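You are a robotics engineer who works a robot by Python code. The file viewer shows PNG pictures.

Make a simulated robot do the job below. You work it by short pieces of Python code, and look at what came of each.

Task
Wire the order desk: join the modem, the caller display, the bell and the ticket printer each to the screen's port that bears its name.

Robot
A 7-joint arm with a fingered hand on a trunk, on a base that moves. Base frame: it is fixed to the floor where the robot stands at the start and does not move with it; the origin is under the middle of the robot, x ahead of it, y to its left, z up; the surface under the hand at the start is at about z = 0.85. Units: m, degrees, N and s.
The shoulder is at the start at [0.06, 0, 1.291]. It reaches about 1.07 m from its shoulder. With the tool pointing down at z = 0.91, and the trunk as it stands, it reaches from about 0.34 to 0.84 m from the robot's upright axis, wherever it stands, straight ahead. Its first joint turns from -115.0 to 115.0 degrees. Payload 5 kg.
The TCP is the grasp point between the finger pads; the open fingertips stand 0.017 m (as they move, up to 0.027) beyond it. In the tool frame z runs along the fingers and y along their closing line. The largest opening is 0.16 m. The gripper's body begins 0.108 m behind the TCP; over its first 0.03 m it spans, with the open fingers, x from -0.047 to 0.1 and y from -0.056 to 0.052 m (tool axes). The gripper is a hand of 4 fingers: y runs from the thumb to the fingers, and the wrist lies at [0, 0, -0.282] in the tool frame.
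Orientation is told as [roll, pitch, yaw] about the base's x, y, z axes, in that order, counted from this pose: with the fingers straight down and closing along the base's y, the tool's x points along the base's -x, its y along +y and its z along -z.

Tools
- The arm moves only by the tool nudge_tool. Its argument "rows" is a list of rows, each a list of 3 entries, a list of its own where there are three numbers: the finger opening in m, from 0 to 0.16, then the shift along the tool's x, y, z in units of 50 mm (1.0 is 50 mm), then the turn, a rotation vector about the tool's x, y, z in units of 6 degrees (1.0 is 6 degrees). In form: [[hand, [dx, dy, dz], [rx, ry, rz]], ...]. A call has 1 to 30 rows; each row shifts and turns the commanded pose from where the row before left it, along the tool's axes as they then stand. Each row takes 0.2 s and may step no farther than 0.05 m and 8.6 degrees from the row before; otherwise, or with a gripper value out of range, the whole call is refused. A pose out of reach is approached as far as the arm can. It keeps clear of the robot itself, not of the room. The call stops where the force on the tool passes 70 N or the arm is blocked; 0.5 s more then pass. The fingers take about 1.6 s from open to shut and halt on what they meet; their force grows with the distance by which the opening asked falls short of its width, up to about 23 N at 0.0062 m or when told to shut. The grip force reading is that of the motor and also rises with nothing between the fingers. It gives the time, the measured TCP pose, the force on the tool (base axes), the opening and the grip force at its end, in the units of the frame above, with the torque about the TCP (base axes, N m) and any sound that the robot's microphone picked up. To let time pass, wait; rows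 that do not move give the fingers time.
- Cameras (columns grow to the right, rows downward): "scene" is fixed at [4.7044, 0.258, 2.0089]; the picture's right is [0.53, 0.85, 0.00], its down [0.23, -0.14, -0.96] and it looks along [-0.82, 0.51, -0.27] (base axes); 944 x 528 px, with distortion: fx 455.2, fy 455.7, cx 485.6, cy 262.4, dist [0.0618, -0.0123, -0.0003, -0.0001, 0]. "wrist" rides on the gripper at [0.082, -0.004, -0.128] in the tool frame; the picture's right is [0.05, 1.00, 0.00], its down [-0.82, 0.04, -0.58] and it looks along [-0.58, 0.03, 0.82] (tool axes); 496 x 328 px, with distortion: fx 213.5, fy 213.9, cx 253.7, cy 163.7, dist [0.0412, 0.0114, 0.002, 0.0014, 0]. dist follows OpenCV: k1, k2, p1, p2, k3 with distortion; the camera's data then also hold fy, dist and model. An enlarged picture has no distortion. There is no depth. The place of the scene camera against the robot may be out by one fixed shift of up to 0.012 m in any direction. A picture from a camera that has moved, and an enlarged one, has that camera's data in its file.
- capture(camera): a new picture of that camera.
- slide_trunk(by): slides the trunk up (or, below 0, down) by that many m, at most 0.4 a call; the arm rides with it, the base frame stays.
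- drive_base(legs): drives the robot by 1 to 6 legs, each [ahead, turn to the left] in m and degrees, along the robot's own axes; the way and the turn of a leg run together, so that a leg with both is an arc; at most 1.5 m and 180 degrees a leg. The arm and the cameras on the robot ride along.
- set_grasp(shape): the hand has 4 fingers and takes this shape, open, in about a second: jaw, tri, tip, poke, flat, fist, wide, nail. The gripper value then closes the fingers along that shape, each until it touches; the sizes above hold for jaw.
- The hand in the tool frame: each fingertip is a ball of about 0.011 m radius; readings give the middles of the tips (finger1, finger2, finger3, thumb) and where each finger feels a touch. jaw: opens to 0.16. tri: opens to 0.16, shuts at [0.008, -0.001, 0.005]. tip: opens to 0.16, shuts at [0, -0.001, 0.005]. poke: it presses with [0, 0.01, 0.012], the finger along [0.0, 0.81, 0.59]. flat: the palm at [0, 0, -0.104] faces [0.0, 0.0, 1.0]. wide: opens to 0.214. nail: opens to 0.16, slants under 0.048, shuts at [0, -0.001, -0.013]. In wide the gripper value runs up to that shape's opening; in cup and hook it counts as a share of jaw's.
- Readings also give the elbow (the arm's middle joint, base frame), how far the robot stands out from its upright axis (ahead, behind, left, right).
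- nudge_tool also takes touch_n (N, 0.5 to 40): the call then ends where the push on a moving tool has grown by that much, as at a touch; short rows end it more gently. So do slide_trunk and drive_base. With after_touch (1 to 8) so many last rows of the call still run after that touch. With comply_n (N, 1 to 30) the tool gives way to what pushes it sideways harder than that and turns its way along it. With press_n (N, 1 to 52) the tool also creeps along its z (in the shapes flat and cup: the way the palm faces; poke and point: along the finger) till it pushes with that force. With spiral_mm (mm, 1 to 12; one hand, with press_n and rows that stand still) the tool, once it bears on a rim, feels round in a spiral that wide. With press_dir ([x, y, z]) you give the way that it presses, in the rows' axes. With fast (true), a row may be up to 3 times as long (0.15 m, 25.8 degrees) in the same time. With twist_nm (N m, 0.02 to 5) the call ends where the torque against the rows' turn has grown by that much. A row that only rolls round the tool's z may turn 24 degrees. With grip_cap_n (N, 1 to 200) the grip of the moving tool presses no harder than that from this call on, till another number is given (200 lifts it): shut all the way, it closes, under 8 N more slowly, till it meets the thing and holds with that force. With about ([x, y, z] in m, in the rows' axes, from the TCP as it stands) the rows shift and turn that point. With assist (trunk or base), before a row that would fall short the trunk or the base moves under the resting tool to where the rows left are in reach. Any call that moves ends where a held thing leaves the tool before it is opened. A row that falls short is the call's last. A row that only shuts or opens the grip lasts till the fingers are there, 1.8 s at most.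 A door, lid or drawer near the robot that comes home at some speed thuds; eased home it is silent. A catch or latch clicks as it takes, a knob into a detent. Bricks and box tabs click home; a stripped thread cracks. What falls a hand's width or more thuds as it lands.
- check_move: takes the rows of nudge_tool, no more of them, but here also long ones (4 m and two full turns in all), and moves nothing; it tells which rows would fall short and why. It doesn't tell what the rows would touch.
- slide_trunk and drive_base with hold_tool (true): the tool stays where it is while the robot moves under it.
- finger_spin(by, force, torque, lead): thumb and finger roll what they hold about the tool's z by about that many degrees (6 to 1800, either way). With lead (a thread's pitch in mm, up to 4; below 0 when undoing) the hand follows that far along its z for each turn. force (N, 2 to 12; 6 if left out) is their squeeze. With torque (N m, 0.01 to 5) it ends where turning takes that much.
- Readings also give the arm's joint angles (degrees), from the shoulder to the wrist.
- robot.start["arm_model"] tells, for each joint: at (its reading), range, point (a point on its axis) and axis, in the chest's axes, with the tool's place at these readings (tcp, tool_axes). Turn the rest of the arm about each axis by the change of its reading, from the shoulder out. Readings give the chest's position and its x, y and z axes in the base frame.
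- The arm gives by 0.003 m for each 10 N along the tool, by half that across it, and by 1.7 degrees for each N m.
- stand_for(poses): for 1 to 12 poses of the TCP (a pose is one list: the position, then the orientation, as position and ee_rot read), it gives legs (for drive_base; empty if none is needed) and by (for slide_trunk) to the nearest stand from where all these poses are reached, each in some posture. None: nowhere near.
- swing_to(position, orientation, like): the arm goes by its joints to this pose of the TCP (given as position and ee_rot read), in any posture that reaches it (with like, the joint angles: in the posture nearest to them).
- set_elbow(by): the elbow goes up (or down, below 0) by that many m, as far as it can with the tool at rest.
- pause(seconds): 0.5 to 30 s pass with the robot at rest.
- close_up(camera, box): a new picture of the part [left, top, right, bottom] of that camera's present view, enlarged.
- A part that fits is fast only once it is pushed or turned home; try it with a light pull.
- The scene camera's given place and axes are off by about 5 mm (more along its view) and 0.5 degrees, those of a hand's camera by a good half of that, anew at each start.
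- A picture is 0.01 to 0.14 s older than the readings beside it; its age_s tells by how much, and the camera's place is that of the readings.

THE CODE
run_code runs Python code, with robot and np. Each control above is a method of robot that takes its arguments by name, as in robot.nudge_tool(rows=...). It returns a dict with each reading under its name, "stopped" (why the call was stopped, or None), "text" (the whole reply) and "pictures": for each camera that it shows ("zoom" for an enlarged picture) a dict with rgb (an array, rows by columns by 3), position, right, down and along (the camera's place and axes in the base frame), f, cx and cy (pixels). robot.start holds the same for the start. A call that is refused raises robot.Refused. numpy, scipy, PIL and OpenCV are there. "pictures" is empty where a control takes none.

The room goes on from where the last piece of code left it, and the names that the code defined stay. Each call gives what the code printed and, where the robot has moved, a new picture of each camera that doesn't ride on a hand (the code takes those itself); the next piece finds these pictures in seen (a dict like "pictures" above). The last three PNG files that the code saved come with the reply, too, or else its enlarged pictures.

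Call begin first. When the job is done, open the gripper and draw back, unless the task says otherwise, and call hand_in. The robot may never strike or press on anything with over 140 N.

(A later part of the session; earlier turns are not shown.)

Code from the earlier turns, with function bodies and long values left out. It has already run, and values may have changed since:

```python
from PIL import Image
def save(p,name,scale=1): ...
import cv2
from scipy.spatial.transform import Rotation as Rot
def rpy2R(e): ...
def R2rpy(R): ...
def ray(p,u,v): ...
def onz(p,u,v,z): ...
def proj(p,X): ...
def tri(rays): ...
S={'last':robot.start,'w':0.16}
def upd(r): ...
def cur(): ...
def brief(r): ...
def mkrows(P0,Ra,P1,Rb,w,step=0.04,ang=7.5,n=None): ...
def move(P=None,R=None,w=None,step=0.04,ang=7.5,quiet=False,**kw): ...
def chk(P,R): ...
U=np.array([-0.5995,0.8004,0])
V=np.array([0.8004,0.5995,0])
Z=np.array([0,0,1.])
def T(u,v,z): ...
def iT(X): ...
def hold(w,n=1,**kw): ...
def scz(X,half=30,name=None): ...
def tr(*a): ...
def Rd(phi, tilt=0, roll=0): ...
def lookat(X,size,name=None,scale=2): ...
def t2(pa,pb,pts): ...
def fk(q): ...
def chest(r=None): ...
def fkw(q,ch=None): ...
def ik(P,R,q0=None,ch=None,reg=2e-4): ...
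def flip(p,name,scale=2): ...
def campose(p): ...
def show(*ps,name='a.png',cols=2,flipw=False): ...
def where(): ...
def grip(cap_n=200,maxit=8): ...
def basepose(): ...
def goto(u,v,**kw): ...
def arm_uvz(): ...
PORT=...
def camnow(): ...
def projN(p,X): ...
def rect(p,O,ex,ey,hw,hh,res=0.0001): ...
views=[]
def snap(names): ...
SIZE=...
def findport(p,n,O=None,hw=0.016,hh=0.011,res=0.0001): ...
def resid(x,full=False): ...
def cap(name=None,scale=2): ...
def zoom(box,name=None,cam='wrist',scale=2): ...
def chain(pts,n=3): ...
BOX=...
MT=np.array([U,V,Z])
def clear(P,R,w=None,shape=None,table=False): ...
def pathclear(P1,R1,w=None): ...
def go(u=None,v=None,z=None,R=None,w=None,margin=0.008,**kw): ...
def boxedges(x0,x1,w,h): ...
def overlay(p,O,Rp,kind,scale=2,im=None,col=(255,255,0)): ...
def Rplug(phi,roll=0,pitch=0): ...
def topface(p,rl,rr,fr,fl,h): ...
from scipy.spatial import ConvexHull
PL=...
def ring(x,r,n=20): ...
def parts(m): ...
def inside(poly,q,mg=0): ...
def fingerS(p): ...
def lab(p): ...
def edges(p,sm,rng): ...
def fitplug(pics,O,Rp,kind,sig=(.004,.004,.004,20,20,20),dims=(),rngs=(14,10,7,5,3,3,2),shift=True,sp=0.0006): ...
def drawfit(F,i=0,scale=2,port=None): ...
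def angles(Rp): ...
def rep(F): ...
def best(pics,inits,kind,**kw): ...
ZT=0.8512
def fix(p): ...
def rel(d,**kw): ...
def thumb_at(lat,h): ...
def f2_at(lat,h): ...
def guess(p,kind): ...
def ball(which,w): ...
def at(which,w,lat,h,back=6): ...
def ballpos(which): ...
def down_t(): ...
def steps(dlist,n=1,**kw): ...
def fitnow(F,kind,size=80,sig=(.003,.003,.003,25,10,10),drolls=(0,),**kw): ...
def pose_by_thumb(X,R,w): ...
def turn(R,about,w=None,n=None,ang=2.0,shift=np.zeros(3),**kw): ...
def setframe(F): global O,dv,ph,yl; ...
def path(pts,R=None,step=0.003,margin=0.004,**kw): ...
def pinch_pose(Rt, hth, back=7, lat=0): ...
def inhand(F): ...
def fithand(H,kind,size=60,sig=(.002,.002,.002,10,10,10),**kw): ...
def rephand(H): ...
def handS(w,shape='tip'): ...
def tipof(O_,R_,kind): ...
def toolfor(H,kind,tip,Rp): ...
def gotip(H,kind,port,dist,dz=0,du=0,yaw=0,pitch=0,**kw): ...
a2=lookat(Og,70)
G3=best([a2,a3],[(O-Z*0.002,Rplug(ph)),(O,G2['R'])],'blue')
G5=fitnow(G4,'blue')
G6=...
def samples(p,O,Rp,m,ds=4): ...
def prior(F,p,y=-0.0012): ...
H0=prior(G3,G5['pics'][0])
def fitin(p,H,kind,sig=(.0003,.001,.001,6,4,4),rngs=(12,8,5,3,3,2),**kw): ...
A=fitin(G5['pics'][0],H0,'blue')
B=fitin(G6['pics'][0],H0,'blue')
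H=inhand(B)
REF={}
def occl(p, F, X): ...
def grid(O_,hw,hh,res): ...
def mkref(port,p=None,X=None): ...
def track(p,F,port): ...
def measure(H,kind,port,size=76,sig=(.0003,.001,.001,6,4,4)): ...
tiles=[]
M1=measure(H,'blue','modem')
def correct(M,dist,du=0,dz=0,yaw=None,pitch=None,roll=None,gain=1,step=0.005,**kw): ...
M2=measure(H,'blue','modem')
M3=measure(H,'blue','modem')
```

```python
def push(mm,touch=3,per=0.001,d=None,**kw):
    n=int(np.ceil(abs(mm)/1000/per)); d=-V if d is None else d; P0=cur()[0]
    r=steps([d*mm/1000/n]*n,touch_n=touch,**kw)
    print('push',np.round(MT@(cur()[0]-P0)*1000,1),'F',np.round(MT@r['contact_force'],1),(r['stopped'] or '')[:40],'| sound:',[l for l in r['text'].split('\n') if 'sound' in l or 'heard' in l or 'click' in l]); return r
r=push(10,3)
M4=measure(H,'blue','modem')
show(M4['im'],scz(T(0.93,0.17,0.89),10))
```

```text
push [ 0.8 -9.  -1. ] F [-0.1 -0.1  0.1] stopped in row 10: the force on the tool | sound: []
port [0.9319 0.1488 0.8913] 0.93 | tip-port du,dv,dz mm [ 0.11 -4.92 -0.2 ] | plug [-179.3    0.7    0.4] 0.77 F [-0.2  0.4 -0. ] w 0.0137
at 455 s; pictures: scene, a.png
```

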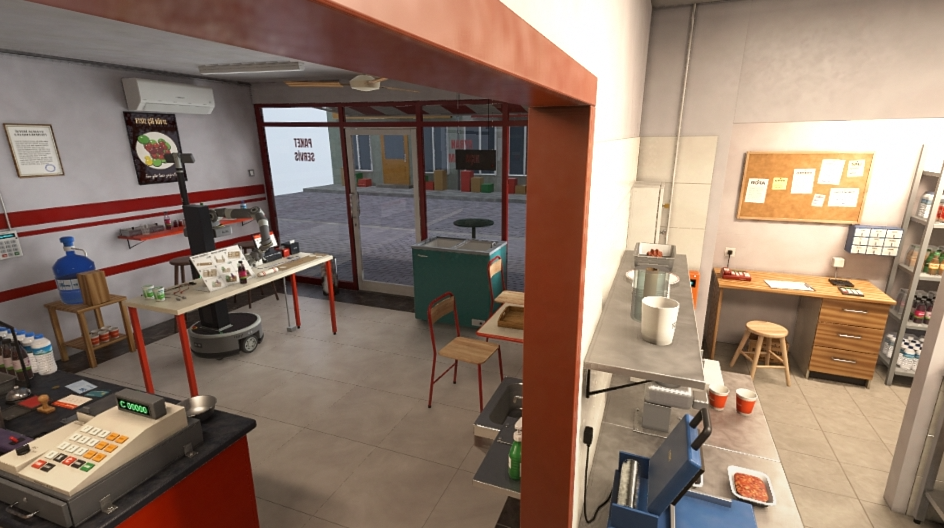

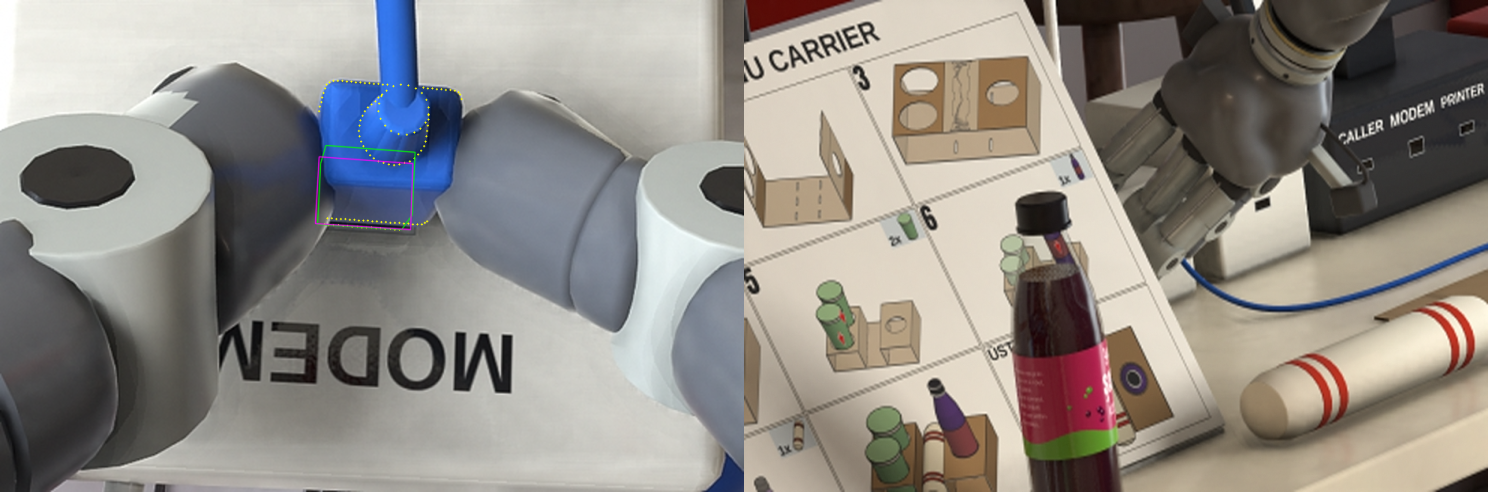

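```python
r=hold(0.005,4,grip_cap_n=20); print(r['width'],r['gripper_force'])
r=push(4,8,0.0007); 
M5=measure(H,'blue','modem',sig=(.001,.001,.001,6,4,4))
r=push(4,8,0.0007); print(r['text'])
M6=measure(H,'blue','modem',sig=(.001,.001,.001,6,4,4))
show(M5['im'],M6['im'])
```

```text
0.0137 20.4
push [ 0.8 -2.1  0. ] F [-0.3  3.3 -0.3]  | sound: []
port [0.9331 0.1488 0.8906] 0.93 | tip-port du,dv,dz mm [ 0.85 -5.89  0.35] | plug [-179.     1.6    0.4] 0.81 F [-0.4  3.2 -0. ] w 0.0137
push [-0.3 -0.5 -0.5] F [-0.2  7.2  0.6]  | sound: []
t: 459.7
position: [0.2105, 0.5695, 0.8979]
ee_rot: [-0.3, -44.5, -137.1]
contact_force: [5.9, 4.2, 0.6]
ft_torque: [0.01, -0.02, -0.01]
width: 0.0137
gripper_force: 20.3
shape: tip
fingertips: [[0.0306, 0.0952, 0.0052], [0.0, 0.0161, 0.0048], [-0.031, 0.0943, 0.0038], [0.0003, -0.017, 0.003]]
touch: [-, [-0.0008, 0.0068, 0.0044], -, [-0.0005, -0.0091, 0.004]]
joint angles: [64.6, 83.1, -50.5, 76.1, 5.7, 106.6, 19.0]
elbow: [0.0242, 0.6929, 1.3203]
joints allow a turn about the tool's z of: [130.0, -240.0]
trunk travel left (down, up): [-0.907, 0.083]
robot x, y, heading: [-0.1443, 0.3176, 126.6]
stands out: [0.302, 0.302, 0.345, 0.693]
chest position: [-0.1446, 0.3181, 1.298]
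chest axes: [[-0.5992, 0.8006, 0.0], [-0.8006, -0.5992, 0.0008], [0.0006, 0.0005, 1.0]]
port [0.9322 0.1488 0.8912] 0.90 | tip-port du,dv,dz mm [ 0.55 -7.24 -0.13] | plug [-178.6    1.3    0.5] 0.74 F [0.1 6.7 0.6] w 0.0137
at 460 s; pictures: scene, a.png
```

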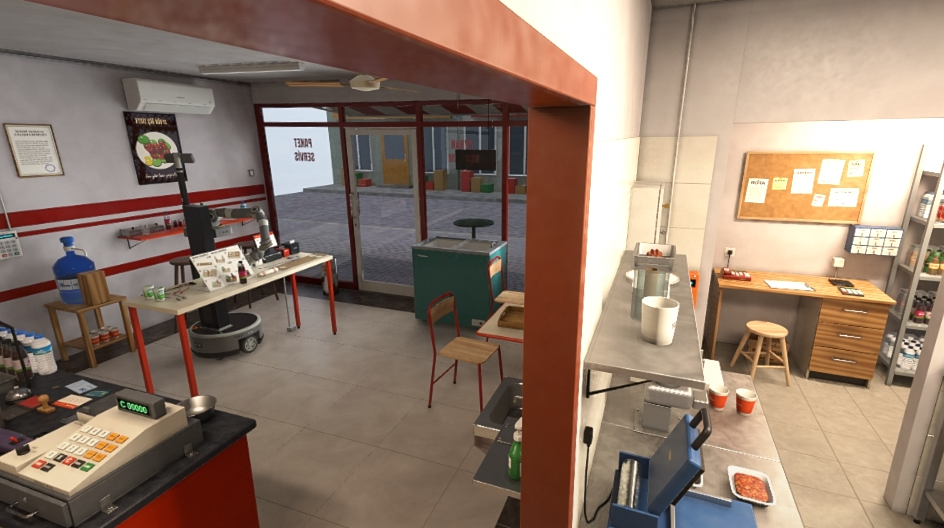

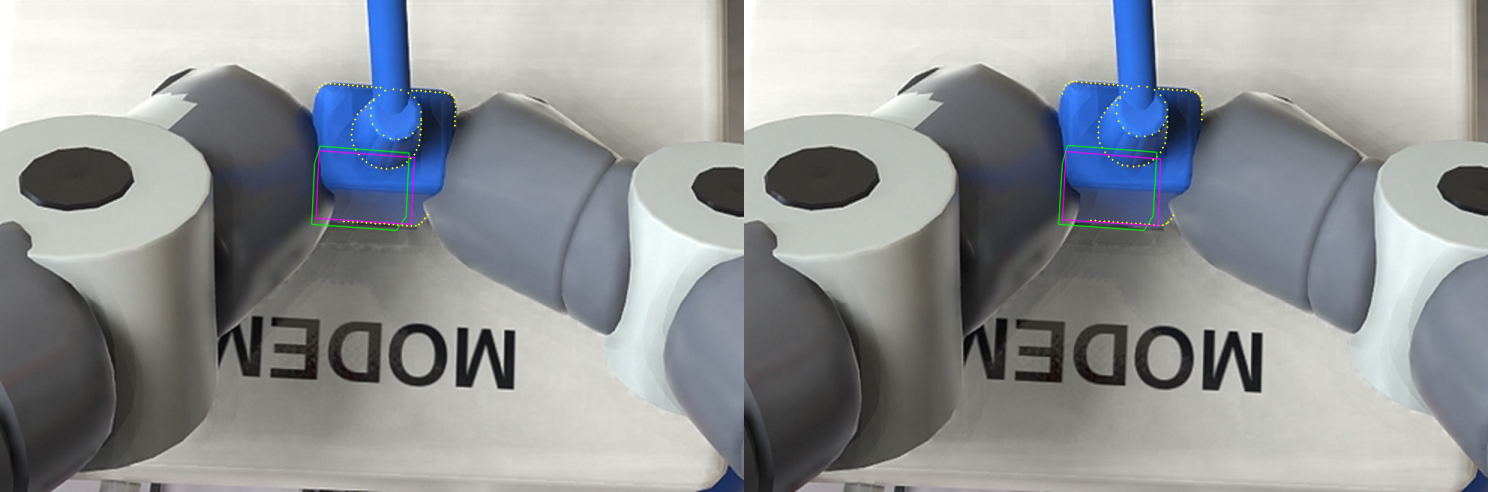

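```python
r=hold(0.0,3,grip_cap_n=200)
for i in range(6):
    r=push(2,10,0.0005)
    r=upd(robot.pause(seconds=0.5)); f=MT@r['mean force']; print('   v',iT(cur()[0])[1].round(4),'F',f.round(1),r.get('touch'),[k for k in r if 'sound' in k])
    if f[1]>17: break
M6=measure(H,'blue','modem',sig=(.001,.001,.001,6,4,4))
show(M6['im'],cap())
```

```text
push [ 0.7 -0.9  0.9] F [-1.6 12.1 -1.4]  | sound: []
   v 0.1756 F [-0.9 12.3 -1. ] [None, [0.0006, 0.0079, 0.0052], None, [-0.0004, -0.0085, 0.0043]] []
push [ 0.  -0.2  0.2] F [-1.  14.7 -2.4]  | sound: []
   v 0.1753 F [-1.2 14.2 -1.5] [None, [0.0003, 0.0082, 0.0047], None, [-0.0006, -0.0079, 0.004]] []
push [ 0.4 -0.1  0.6] F [-2.2 19.7 -3.9]  | sound: []
   v 0.1752 F [-2.6 19.3 -3. ] [None, [-0.0001, 0.0071, 0.0059], None, [-0.0005, -0.0086, 0.0032]] []
port [0.9318 0.1488 0.8918] 0.86 | tip-port du,dv,dz mm [ 0.98 -8.17  0.11] | plug [-179.2    3.1    0.1] 0.73 F [-2.3 19.2 -3.7] w 0.0142
at 466 s; pictures: scene, a.png
```

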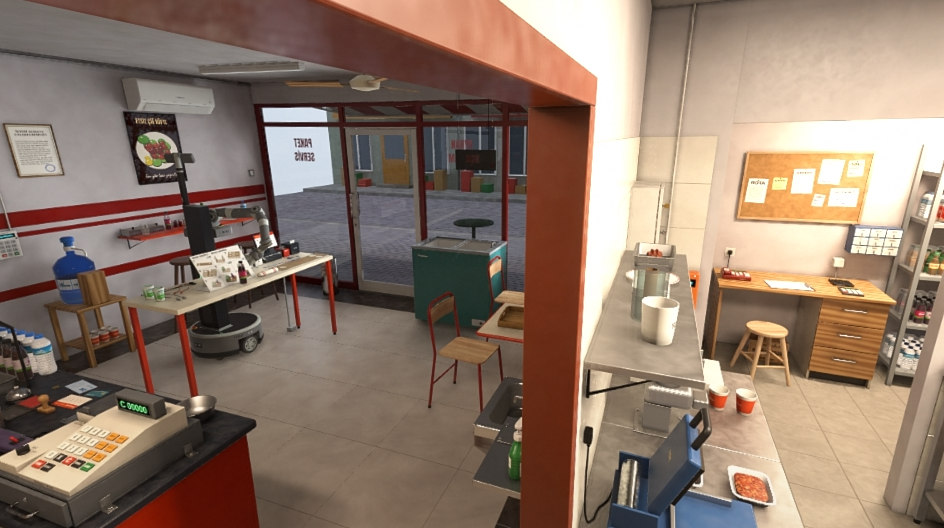

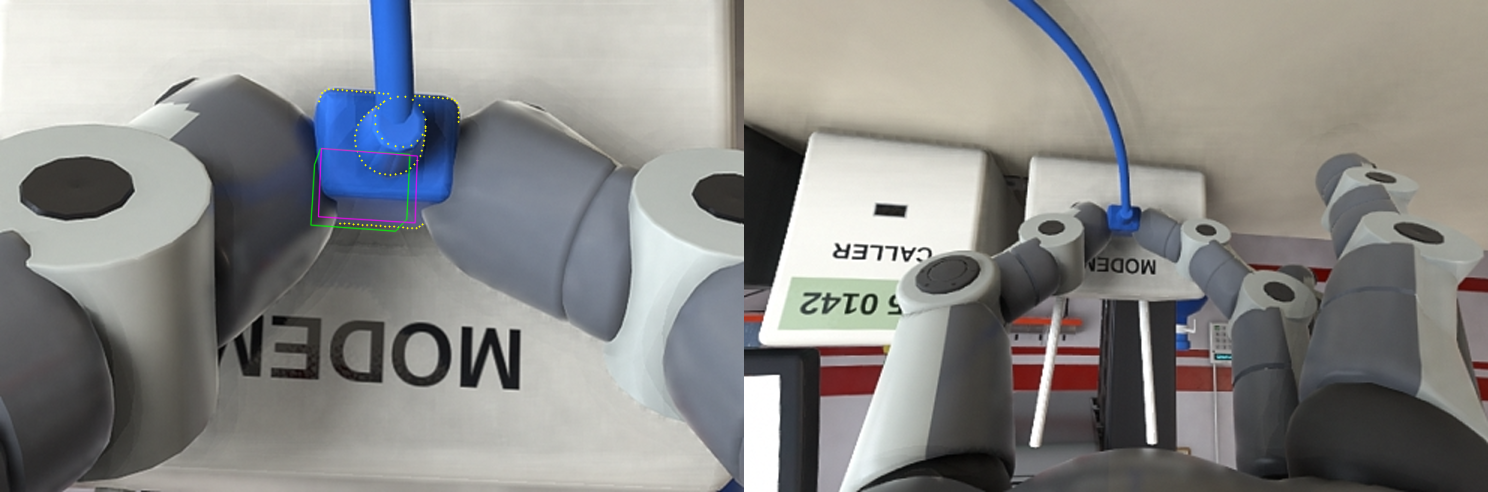

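```python
def feel(lbl=''):
    r=upd(robot.pause(seconds=0.6)); f=MT@r['mean force']; print(lbl,'TCP',iT(cur()[0]).round(4),'F',f.round(1),[l for l in r['text'].split('\n') if 'sound' in l]); return f
r=steps([V*0.001]*8); f=feel()
for i in range(7):
    r=steps([V*0.0005]*2); f=feel(str(i))
    if f[1]<-2.5: break
M6=measure(H,'blue','modem',sig=(.001,.001,.001,6,4,4))
show(M6['im'])
```

```text
TCP [0.9335 0.1772 0.8994] F [-1.9  3.8 -0.9] []
0 TCP [0.9333 0.1775 0.8996] F [-0.7  0.8 -2. ] []
1 TCP [0.9333 0.1775 0.8996] F [-1.   0.5 -2.9] []
2 TCP [0.9325 0.1776 0.8988] F [-1.3 -2.3 -1. ] []
3 TCP [0.9325 0.1779 0.8983] F [-1.4 -4.1 -0.9] []
port [0.9314 0.1488 0.891 ] 0.87 | tip-port du,dv,dz mm [ 0.55 -6.34  0.58] | plug [-178.7    0.    -0.2] 0.73 F [-1.6 -4.2 -0.5] w 0.0136
at 474 s; pictures: scene, a.png
```

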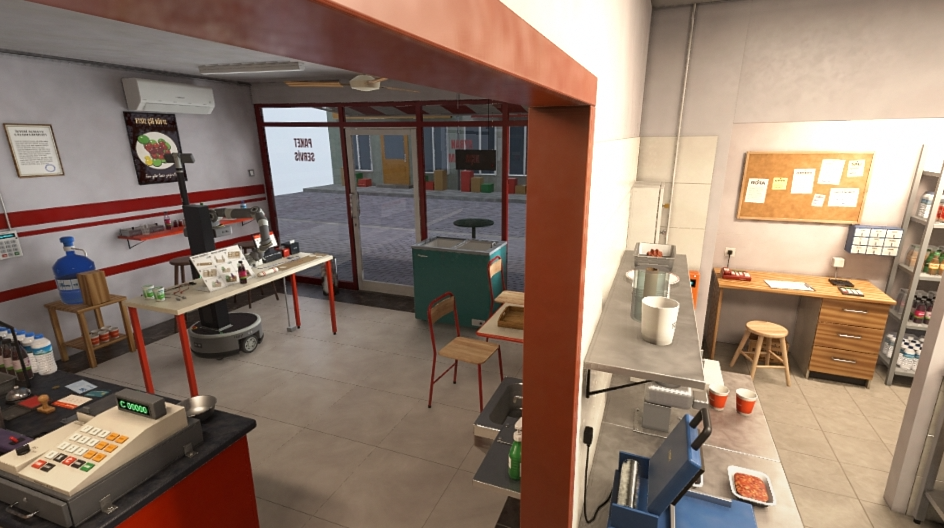

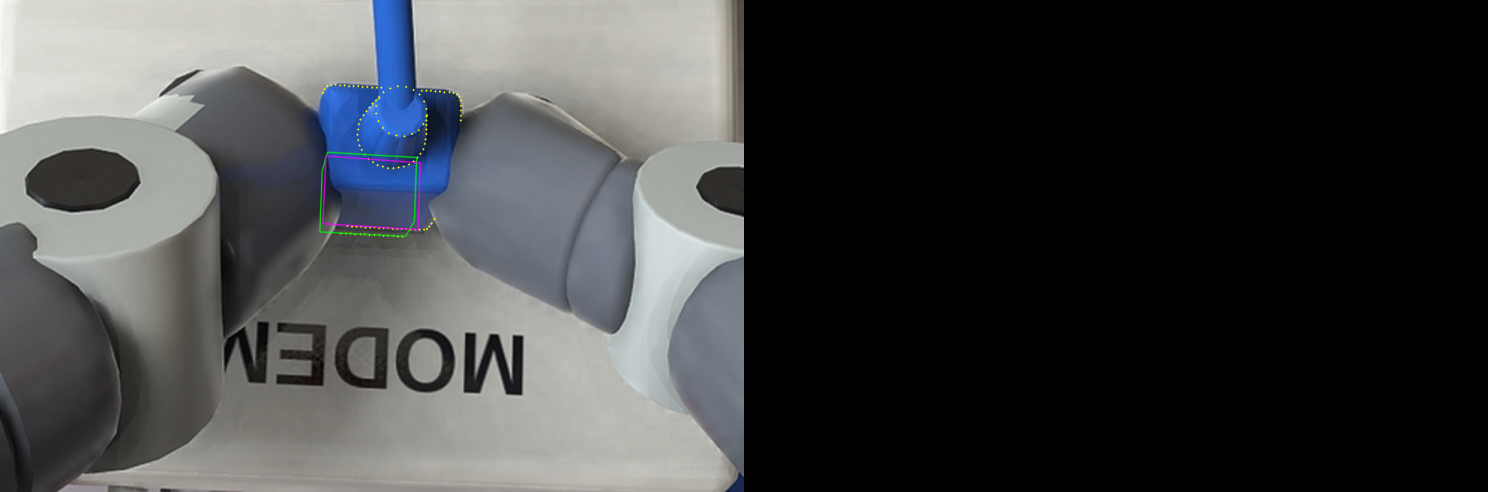

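```python
r=steps([-V*0.0005]*3); feel()
hold(0.022,4); feel()
r=steps([V*0.003+Z*0.004]*8)
go(0.933,0.20,0.925,Rd(-180,-10),w=0.05,margin=0.004)
a1=lookat(T(0.933,0.16,0.891),60)
go(0.96,0.20,0.925,Rd(-215,-5),margin=0.003)
a2=lookat(T(0.933,0.16,0.891),60)
show(a1,a2)
```

```text
TCP [0.9324 0.1779 0.8987] F [-1.2 -2.8 -1.4] []
 TCP [0.9344 0.1781 0.8981] F [ 0.2  0.3 -0.1] []
go [0.9331 0.2006 0.9243] clr 0.0284 thumb caller F [-0.7, 0.0, 0.2] J [52, 59, -54, 126, 81, 50, -7]  
Traceback (most recent call last):
  File "code73", line 7, in <module>
    go(0.96,0.20,0.925,Rd(-215,-5),margin=0.003)
    ~~^^^^^^^^^^^^^^^^^^^^^^^^^^^^^^^^^^^^^^^^^^
  File "code33", line 60, in go
    if c[0]<margin: raise Exception('too close %s'%(c,))
                    ^^^^^^^^^^^^^^^^^^^^^^^^^^^^^^^^^^^^
Exception: too close (np.float64(0.0023), 'f3', 'modem')
at 481 s; pictures: scene, 543_zoom.png
```

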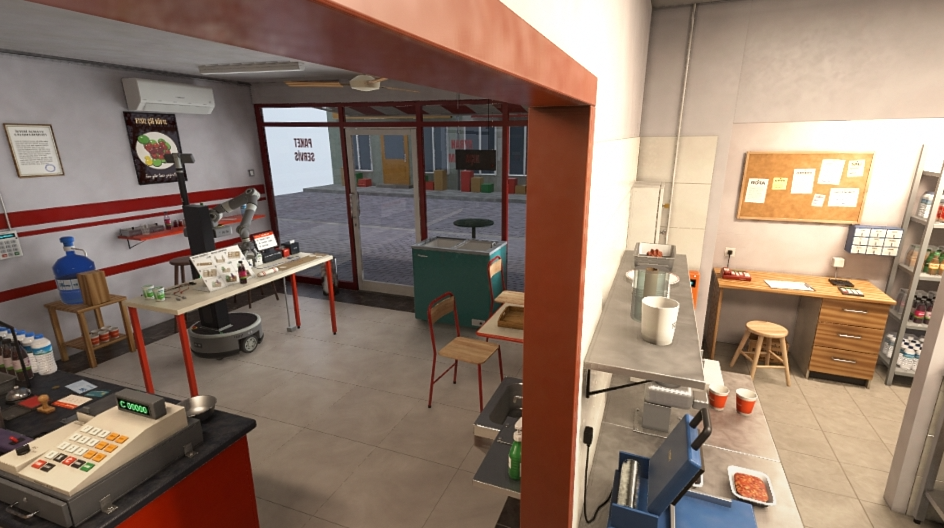

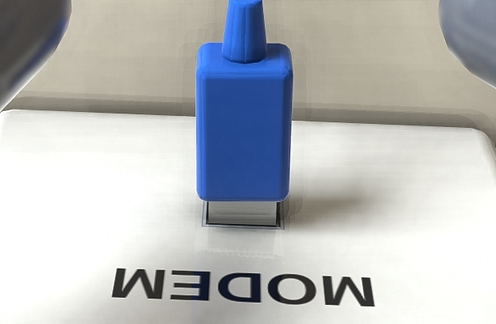

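```python
def seat(port,kind,pics,depth0=0.008):
    m=PL[kind]; O_=T(*PORT[port])+V*(m['L']/2+m['tl']-depth0); out=[]
    for p in pics:
        F=fitplug([p],O_,Rplug(-180),kind,sig=(.003,.001,.0006,3,2,3)); X,s_=track(p,F,port)
        # slide the fit along the view ray until its axis passes through the port centre
        w=F['O']-p['position']; w/=np.linalg.norm(w); a=F['R'][:,0]
        t,l=np.linalg.lstsq(np.c_[w,a],X-F['O'],rcond=None)[0]
        print(port,'gap body-face mm %.2f'%((l-m['L']/2)*1000),'plain %.2f'%(((F['O']-X)@V-m['L']/2)*1000),'ray shift %.1f'%(t*1000),angles(F['R']),'%.2f %.2f'%(F['score'],s_)); out.append(F)
    return out
Fs=seat('modem','blue',[a1])
go(0.90,0.215,0.925,Rd(-140,0),margin=0.003)
a2=lookat(T(0.933,0.16,0.891),55); Fs+=seat('modem','blue',[a2])
show(drawfit(Fs[0]),a2)
```

```text
modem gap body-face mm 5.28 plain 5.23 ray shift -0.1 [-177.9   -0.9   -0.8] 0.84 0.97
go [0.8988 0.2128 0.9242] clr 0.0204 thumb modem F [0.6, -0.5, 0.6] J [60, 60, -52, 113, 56, 54, -29]  
code67:35: RuntimeWarning: invalid value encountered in divide
  num=cv2.matchTemplate(b,a,cv2.TM_CCORR); den=np.sqrt(np.maximum(cv2.matchTemplate(b*b,m,cv2.TM_CCORR),1e-3)*(a*a).sum()); c=num/den
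modem gap body-face mm 9.17 plain 4.87 ray shift -8.0 [-178.5   -0.4    1.2] 0.95 nan
at 483 s; pictures: scene, a.png
```

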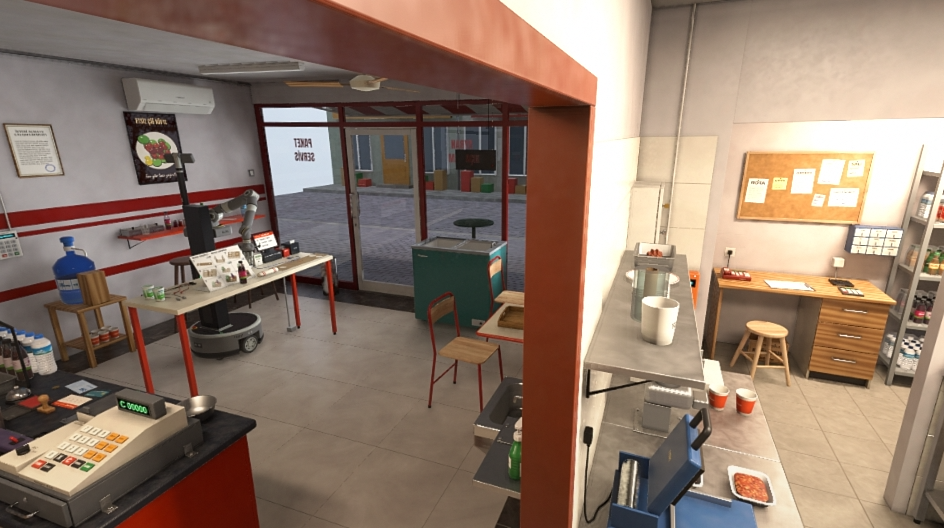

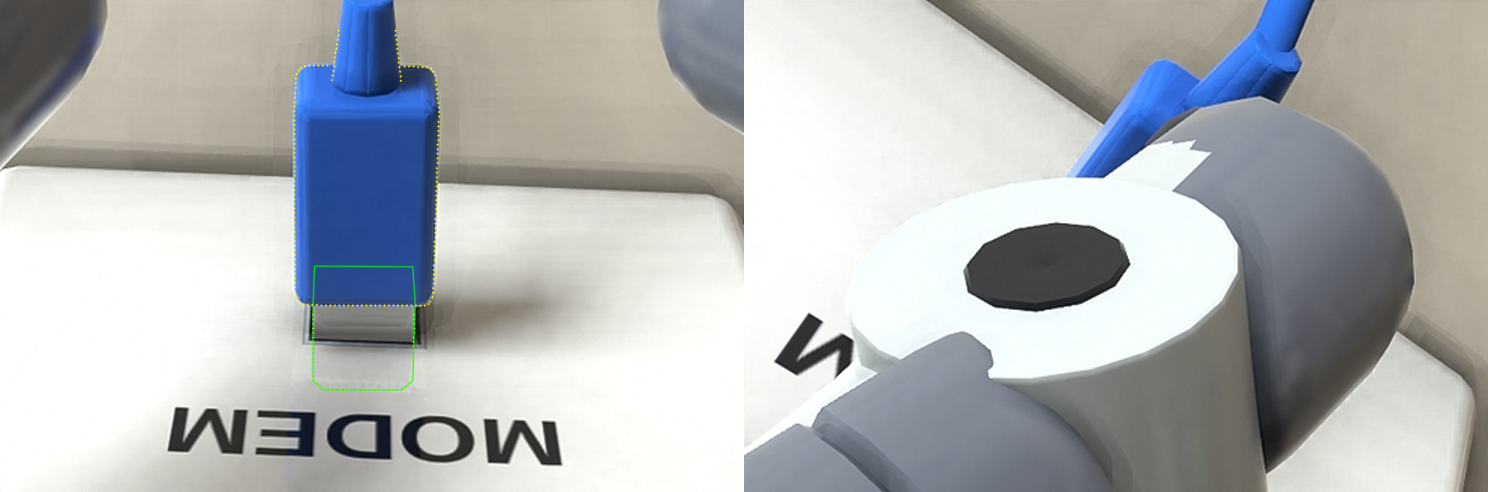

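```python
def grasp_in(port,kind,gap,tilt=32,yaw=0,front=0.018,w=0.024,du=0,dz=0):
    Rt=Rd(-180+yaw,tilt); Q=T(*PORT[port])+V*(gap+front)+U*du+Z*dz; P=Q-Rt@np.array([0,-0.001,0.005])
    go(*iT(P+Z*0.03+V*0.012),Rt,w=w,margin=0.002); go(*iT(P),margin=0.001,step=0.005,touch_n=4); return P
grasp_in('modem','blue',0.0053,tilt=30,front=0.017)
m=PL['blue']; Fq=fitplug([lookat(T(*PORT['modem'])+V*0.018+Z*0.008,76)],T(*PORT['modem'])+V*(0.0053+m['L']/2),Rplug(-178),'blue',sig=(.0005,.001,.001,3,2,3)); rep(Fq)
hq=inhand(Fq); print('pinch point in plug frame',hq[1].T@(np.array([0,-0.001,0.005])-hq[0]))
show(drawfit(Fq))
```

```text
go [0.9331 0.1868 0.9257] clr 0.0193 thumb modem F [0.2, -0.2, -0.5] J [58, 76, -58, 91, 22, 96, 18]  
go [0.9316 0.1731 0.8946] clr 0.01 thumb modem F [0.3, 0.1, 0.6] J [58, 79, -57, 92, 26, 92, 19]  
O [0.9333 0.1673 0.8912] phi,pitch(down+),roll [-178.    -0.4   -0.5] score 0.84 sd [0.31 0.04 0.16] [0.4 0.2 0.2]
pinch point in plug frame [-0.0028  0.0005 -0.0011]
at 487 s; pictures: scene, a.png
```

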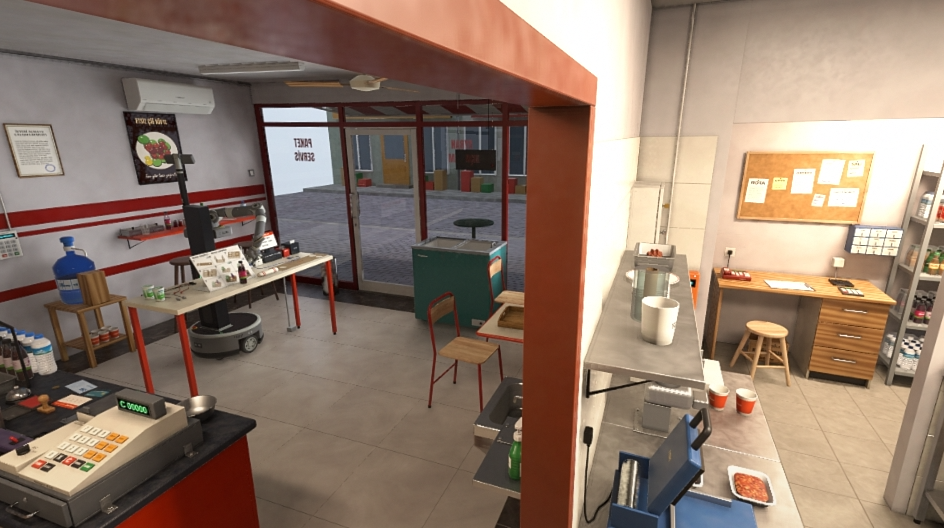

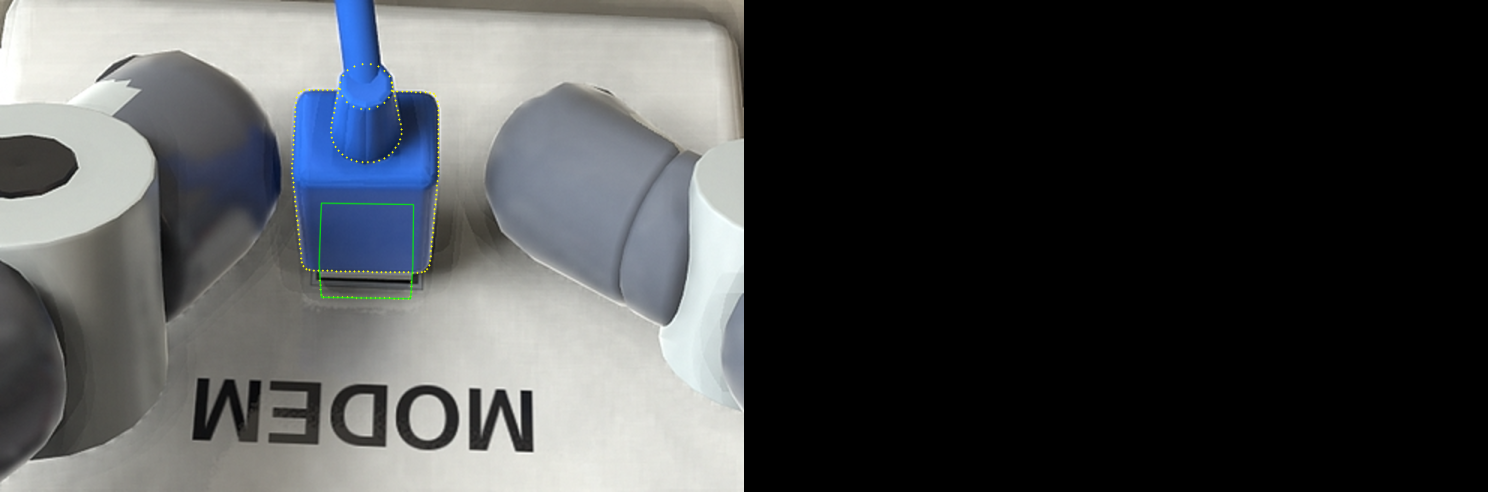

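```python
r=steps([U*0.0015+Z*0.001])
r=hold(0.012,4,grip_cap_n=200); r=hold(0.0,3); f=feel('gripped'); print(r['gripper_force'],r.get('touch'))
def dirt(d): return [float(x) for x in cur()[1].T@d]
def gapnow(port,kind,g0):
    m=PL[kind]; p=lookat(T(*PORT[port])+V*0.018+Z*0.008,76)
    F=fitplug([p],T(*PORT[port])+V*(g0+m['L']/2),Rplug(-180),kind,sig=(.003,.001,.0004,3,2,3)); X,s_=track(p,F,port)
    w=F['O']-p['position']; w/=np.linalg.norm(w); a=F['R'][:,0]; t,l=np.linalg.lstsq(np.c_[w,a],X-F['O'],rcond=None)[0]
    print('  gap %.2f'%((l-m['L']/2)*1000),angles(F['R']),'%.2f %.2f'%(F['score'],s_)); return F
def snd(r): return [l for l in r['text'].split('\n') if 'sound' in l.lower() or 'click' in l.lower()]
r=steps([[0,0,0]]*8,press_n=12,press_dir=dirt(-V)); print(r['stopped'],snd(r)); feel('press12'); F_a=gapnow('modem','blue',0.005)
for nm,ax in (('lat',U),('vert',Z)):
    r=steps([ax*0.0006]*3+[-ax*0.0006]*6+[ax*0.0006]*3+[[0,0,0]]*2,press_n=12,press_dir=dirt(-V)); print(r['stopped'],snd(r)); feel(nm); F_b=gapnow('modem','blue',0.004)
show(drawfit(F_a),drawfit(F_b))
```

```text
gripped TCP [0.9324 0.1737 0.895 ] F [ 0.  -1.2  0. ] []
23.2 [None, [0.0003, 0.0082, 0.005], None, [0.0002, -0.0078, 0.0026]]
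None []
press12 TCP [0.9331 0.1721 0.8949] F [-0.9 11.7 -0.1] []
  gap 4.16 [-179.1    1.2    0. ] 0.80 0.91
None []
lat TCP [0.9331 0.1715 0.8949] F [-0.8 11.7  0.1] []
  gap 3.31 [-179.1    1.1    0.4] 0.74 0.92
None []
vert TCP [0.9337 0.1722 0.8956] F [-1.  11.7  0.3] []
  gap 2.83 [-179.5   -0.    -0.1] 0.72 0.89
at 500 s; pictures: scene, a.png
```

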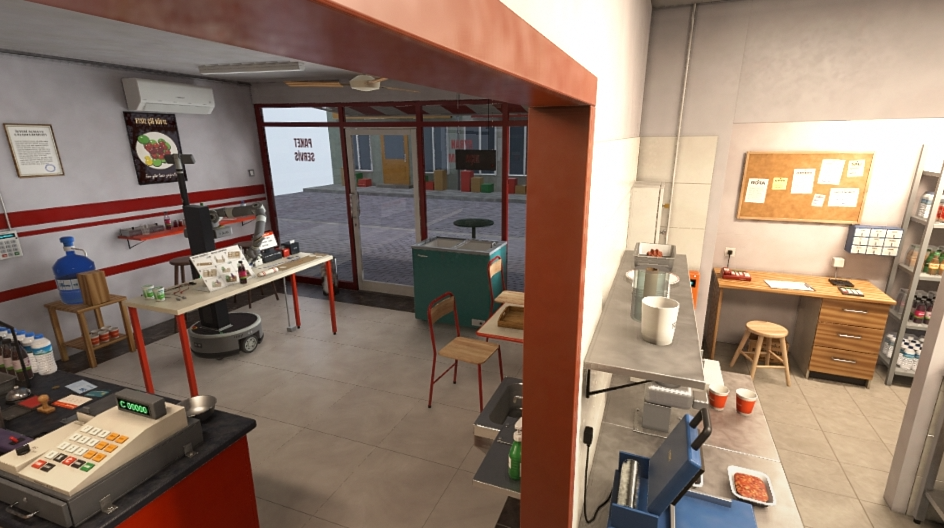

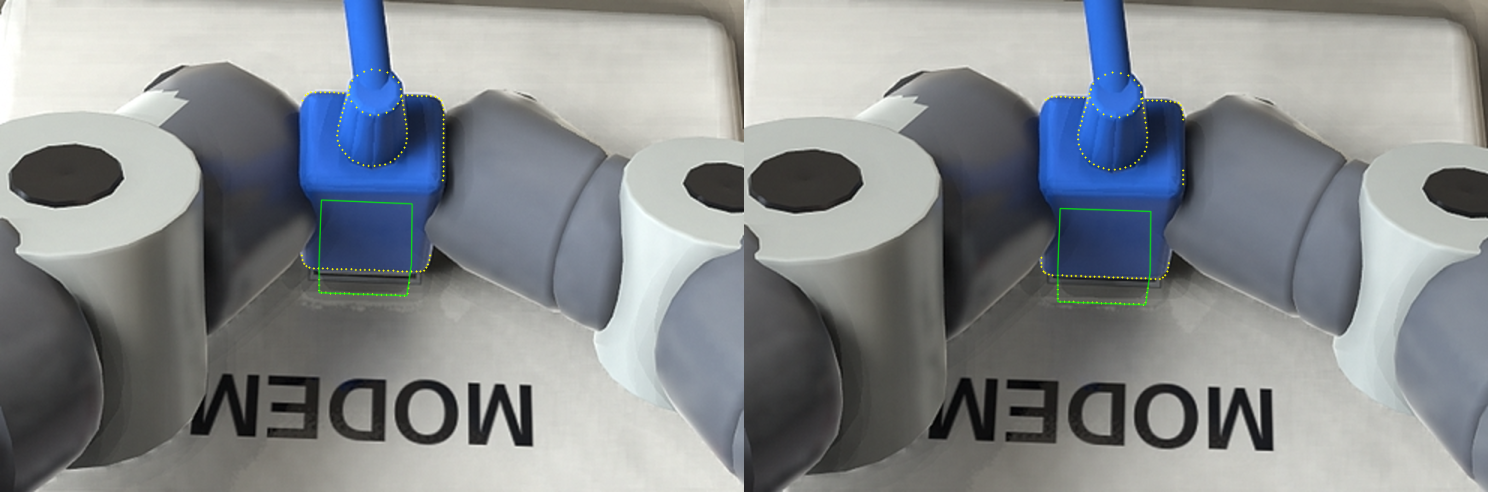

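```python
for fN in (20,27):
    r=steps([[0,0,0]]*10,press_n=fN,press_dir=dirt(-V)); print(r['stopped'],snd(r)); feel('press%d'%fN); F_a=gapnow('modem','blue',0.003)
    r=steps([U*0.0005]*3+[-U*0.0005]*6+[U*0.0005]*3+[Z*0.0005]*3+[-Z*0.0005]*6+[Z*0.0005]*3,press_n=fN,press_dir=dirt(-V)); print(r['stopped'],snd(r)); feel('wig'); F_b=gapnow('modem','blue',0.003)
print(r['text'])
show(drawfit(F_a),drawfit(F_b))
```

```text
None []
press20 TCP [0.9328 0.1673 0.8946] F [-1.7 19.4 -0.2] []
  gap -0.78 [-179.3    1.6   -1. ] 0.78 0.90
None []
wig TCP [0.9333 0.1662 0.8953] F [-2.3 20.   0. ] []
  gap 5.61 [-177.4    6.8   -0.4] 0.66 0.93
None []
press27 TCP [0.9339 0.1641 0.8956] F [-2.3 26.2  0.1] []
  gap 5.79 [-177.1    7.2   -0.2] 0.66 0.91
None []
wig TCP [0.9341 0.164  0.8957] F [-1.9 28.6  0.3] []
  gap -0.78 [-179.8    0.3   -1.7] 0.79 0.92
t: 516.2
position: [0.1997, 0.5624, 0.8957]
ee_rot: [0.0, -29.3, -142.8]
contact_force: [24.7, 15.2, 0.6]
ft_torque: [0.12, -0.24, -0.13]
width: 0.0157
gripper_force: 23.5
shape: tip
fingertips: [[0.0304, 0.0936, 0.0052], [0.0006, 0.0158, 0.005], [-0.0297, 0.1046, 0.0003], [0.0003, -0.017, 0.0033]]
touch: [-, [-0.0001, 0.0089, 0.0048], -, [-0.0031, -0.0107, 0.0073]]
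joint angles: [57.0, 77.4, -56.8, 95.8, 27.5, 89.6, 18.1]
elbow: [-0.0194, 0.7126, 1.3562]
joints allow a turn about the tool's z of: [140.0, -250.0]
trunk travel left (down, up): [-0.9, 0.09]
robot x, y, heading: [-0.1442, 0.3177, 126.6]
stands out: [0.329, 0.302, 0.345, 0.625]
chest position: [-0.1433, 0.3197, 1.2902]
chest axes: [[-0.5992, 0.8006, 0.0002], [-0.8006, -0.5992, 0.0027], [0.0022, 0.0015, 1.0]]
at 517 s; pictures: scene, a.png
```

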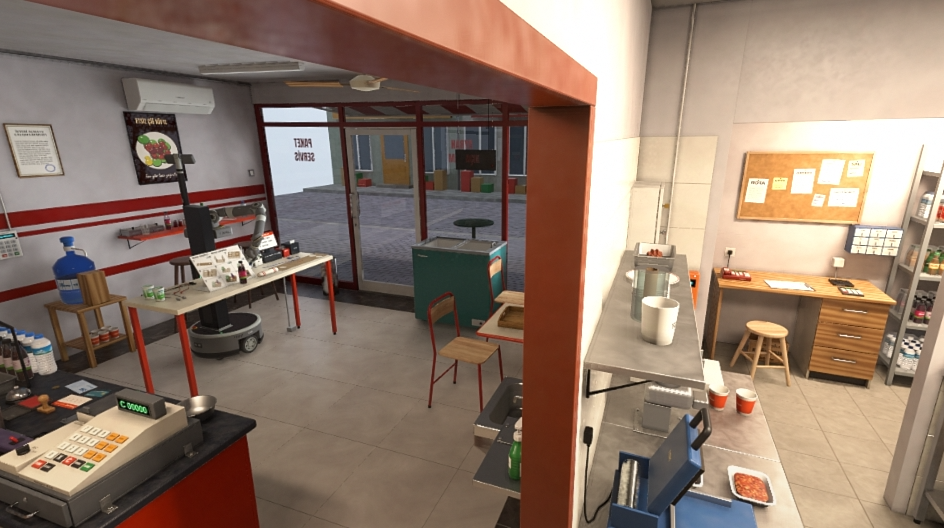

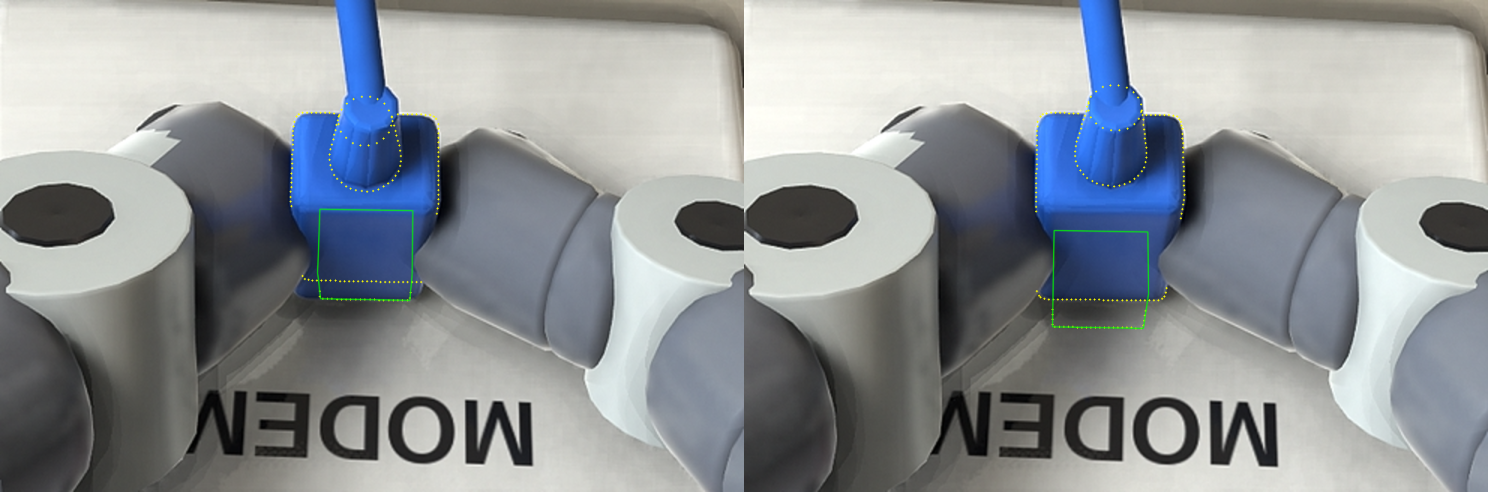

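```python
def unload(target=0,maxit=12):
    for i in range(maxit):
        f=MT@upd(robot.pause(seconds=0.5))['mean force']
        e=f[1]-target
        if abs(e)<1.3: break
        d=np.clip(e*0.0004,-0.003,0.008); steps([V*d/4]*4)
    print('unload',iT(cur()[0]).round(4),f.round(1)); return f
unload(); unload(-4); unload()
hold(0.024,4)
r=steps([V*0.003+Z*0.004]*8)
go(0.933,0.20,0.925,Rd(-180,-10),w=0.05,margin=0.004)
_samples=samples
def samples(p,O,Rp,m,ds=4):
    s_=_samples(p,O,Rp,m,ds); return s_[s_[:,0]!=1] if S.get('notongue') else s_
def seat(port,kind,p=None,g0=0.001):
    m=PL[kind]; p=p or lookat(T(*PORT[port])+V*0.011+Z*0.003,60); S['notongue']=True
    try: F=fitplug([p],T(*PORT[port])+V*(m['L']/2+g0),Rplug(-180),kind,sig=(.003,.001,.0008,3,2,3)); F['im']=drawfit(F)
    finally: S['notongue']=False
    X,s_=track(p,F,port); w=F['O']-p['position']; w/=np.linalg.norm(w); a=F['R'][:,0]; t,l=np.linalg.lstsq(np.c_[w,a],X-F['O'],rcond=None)[0]
    print(port,'gap body-face mm %.2f'%((l-m['L']/2)*1000),'ray shift %.1f'%(t*1000),angles(F['R']),'%.2f %.2f'%(F['score'],s_)); return F
Fs=seat('modem','blue'); show(Fs['im'],Fs['pics'][0])
```

```text
unload [0.9328 0.1652 0.8939] [-0.6  0.4  0.1]
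unload [0.9326 0.1655 0.8939] [-0.  -3.1  0.3]
unload [0.9327 0.1653 0.8939] [-0.  -1.1  0.4]
go [0.9341 0.2003 0.9247] clr 0.0267 thumb modem F [0.1, 0.2, -0.2] J [48, 63, -59, 126, 80, 56, -8]  
modem gap body-face mm 0.26 ray shift -0.5 [179.9  -0.5  -1.8] 0.97 0.97
at 530 s; pictures: scene, a.png
```

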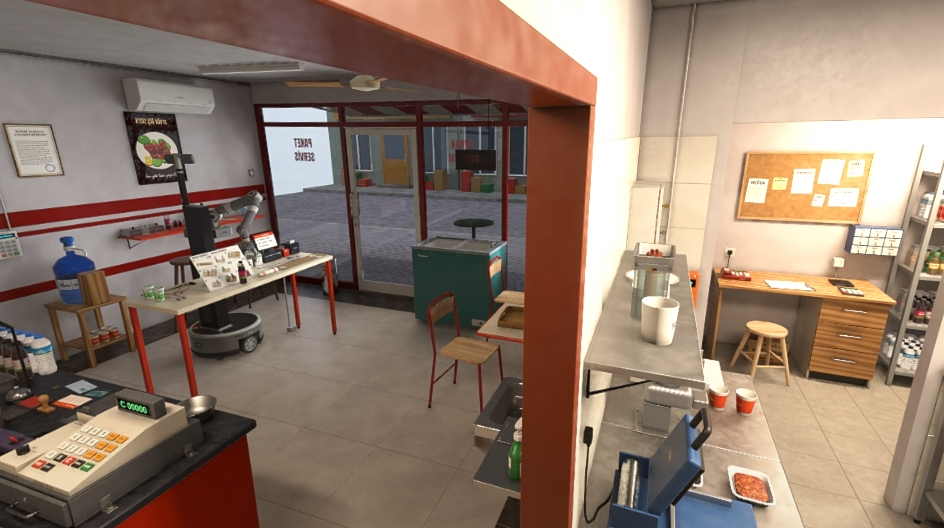

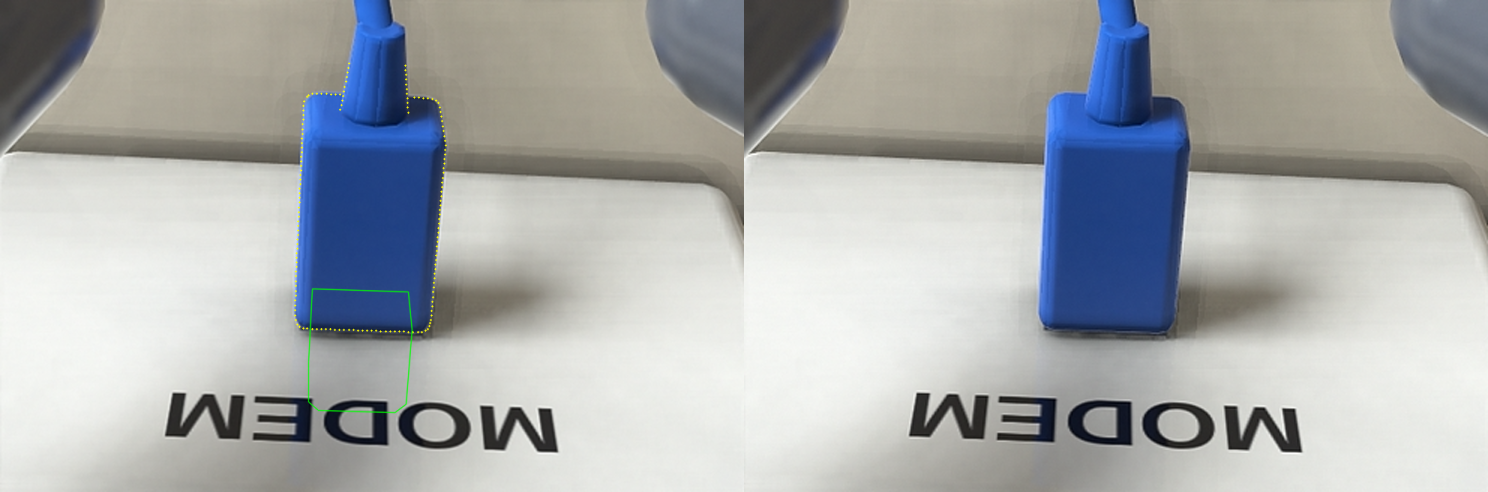

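```python
BOX['plug_modem']=[0.9329-.008,0.9329+.008,.148,.183,.885,.897]
go(1.0,0.26,1.0,Rd(-180,0))
r=goto(1.08,-0.262,hold_tool=True)
go(1.30,0.26,1.02,w=0.08)
cap('a.png')
go(1.335,0.235,0.915,Rd(-170,0),w=0.05)
a2=lookat(T(1.335,0.226,0.86),70)
Og=onz(a2,*guess(a2,'blue'),ZT+0.008)
F1=best([a2],[(Og,Rplug(-172+dp,ro)) for ro in(90,50) for dp in(-10,10)],'blue'); rep(F1)
show(drawfit(F1),cap(),name='b.png')
```

```text
go [0.9997 0.2602 1.    ] clr 0.0313 f2 plug_modem F [-0.1, -0.1, -0.5] J [42, 62, -67, 109, 48, 71, 22]  
legs [[0.0, 1.909], [0.136, 0.0], [0.0, -1.676]] None
TCP uvz [1.0002 0.2586 1.0008] robot uv [ 1.0773 -0.2663] hd 127.0
go [1.3009 0.2608 1.0203] clr 0.0898 f3 caller F [0.6, 0.4, -0.2] J [26, 63, -69, 103, 44, 77, 41]  
go [1.3341 0.2386 0.9141] clr 0.0563 thumb bell F [-0.1, -0.2, 0.0] J [25, 71, -59, 103, 57, 67, 33]  
O [1.3334 0.2248 0.8572] phi,pitch(down+),roll [-169.1  -19.1   64.3] score 0.80 sd [0.41 0.54 0.57] [0.7 0.5 0.8]
at 539 s; pictures: scene, a.png, b.png
```

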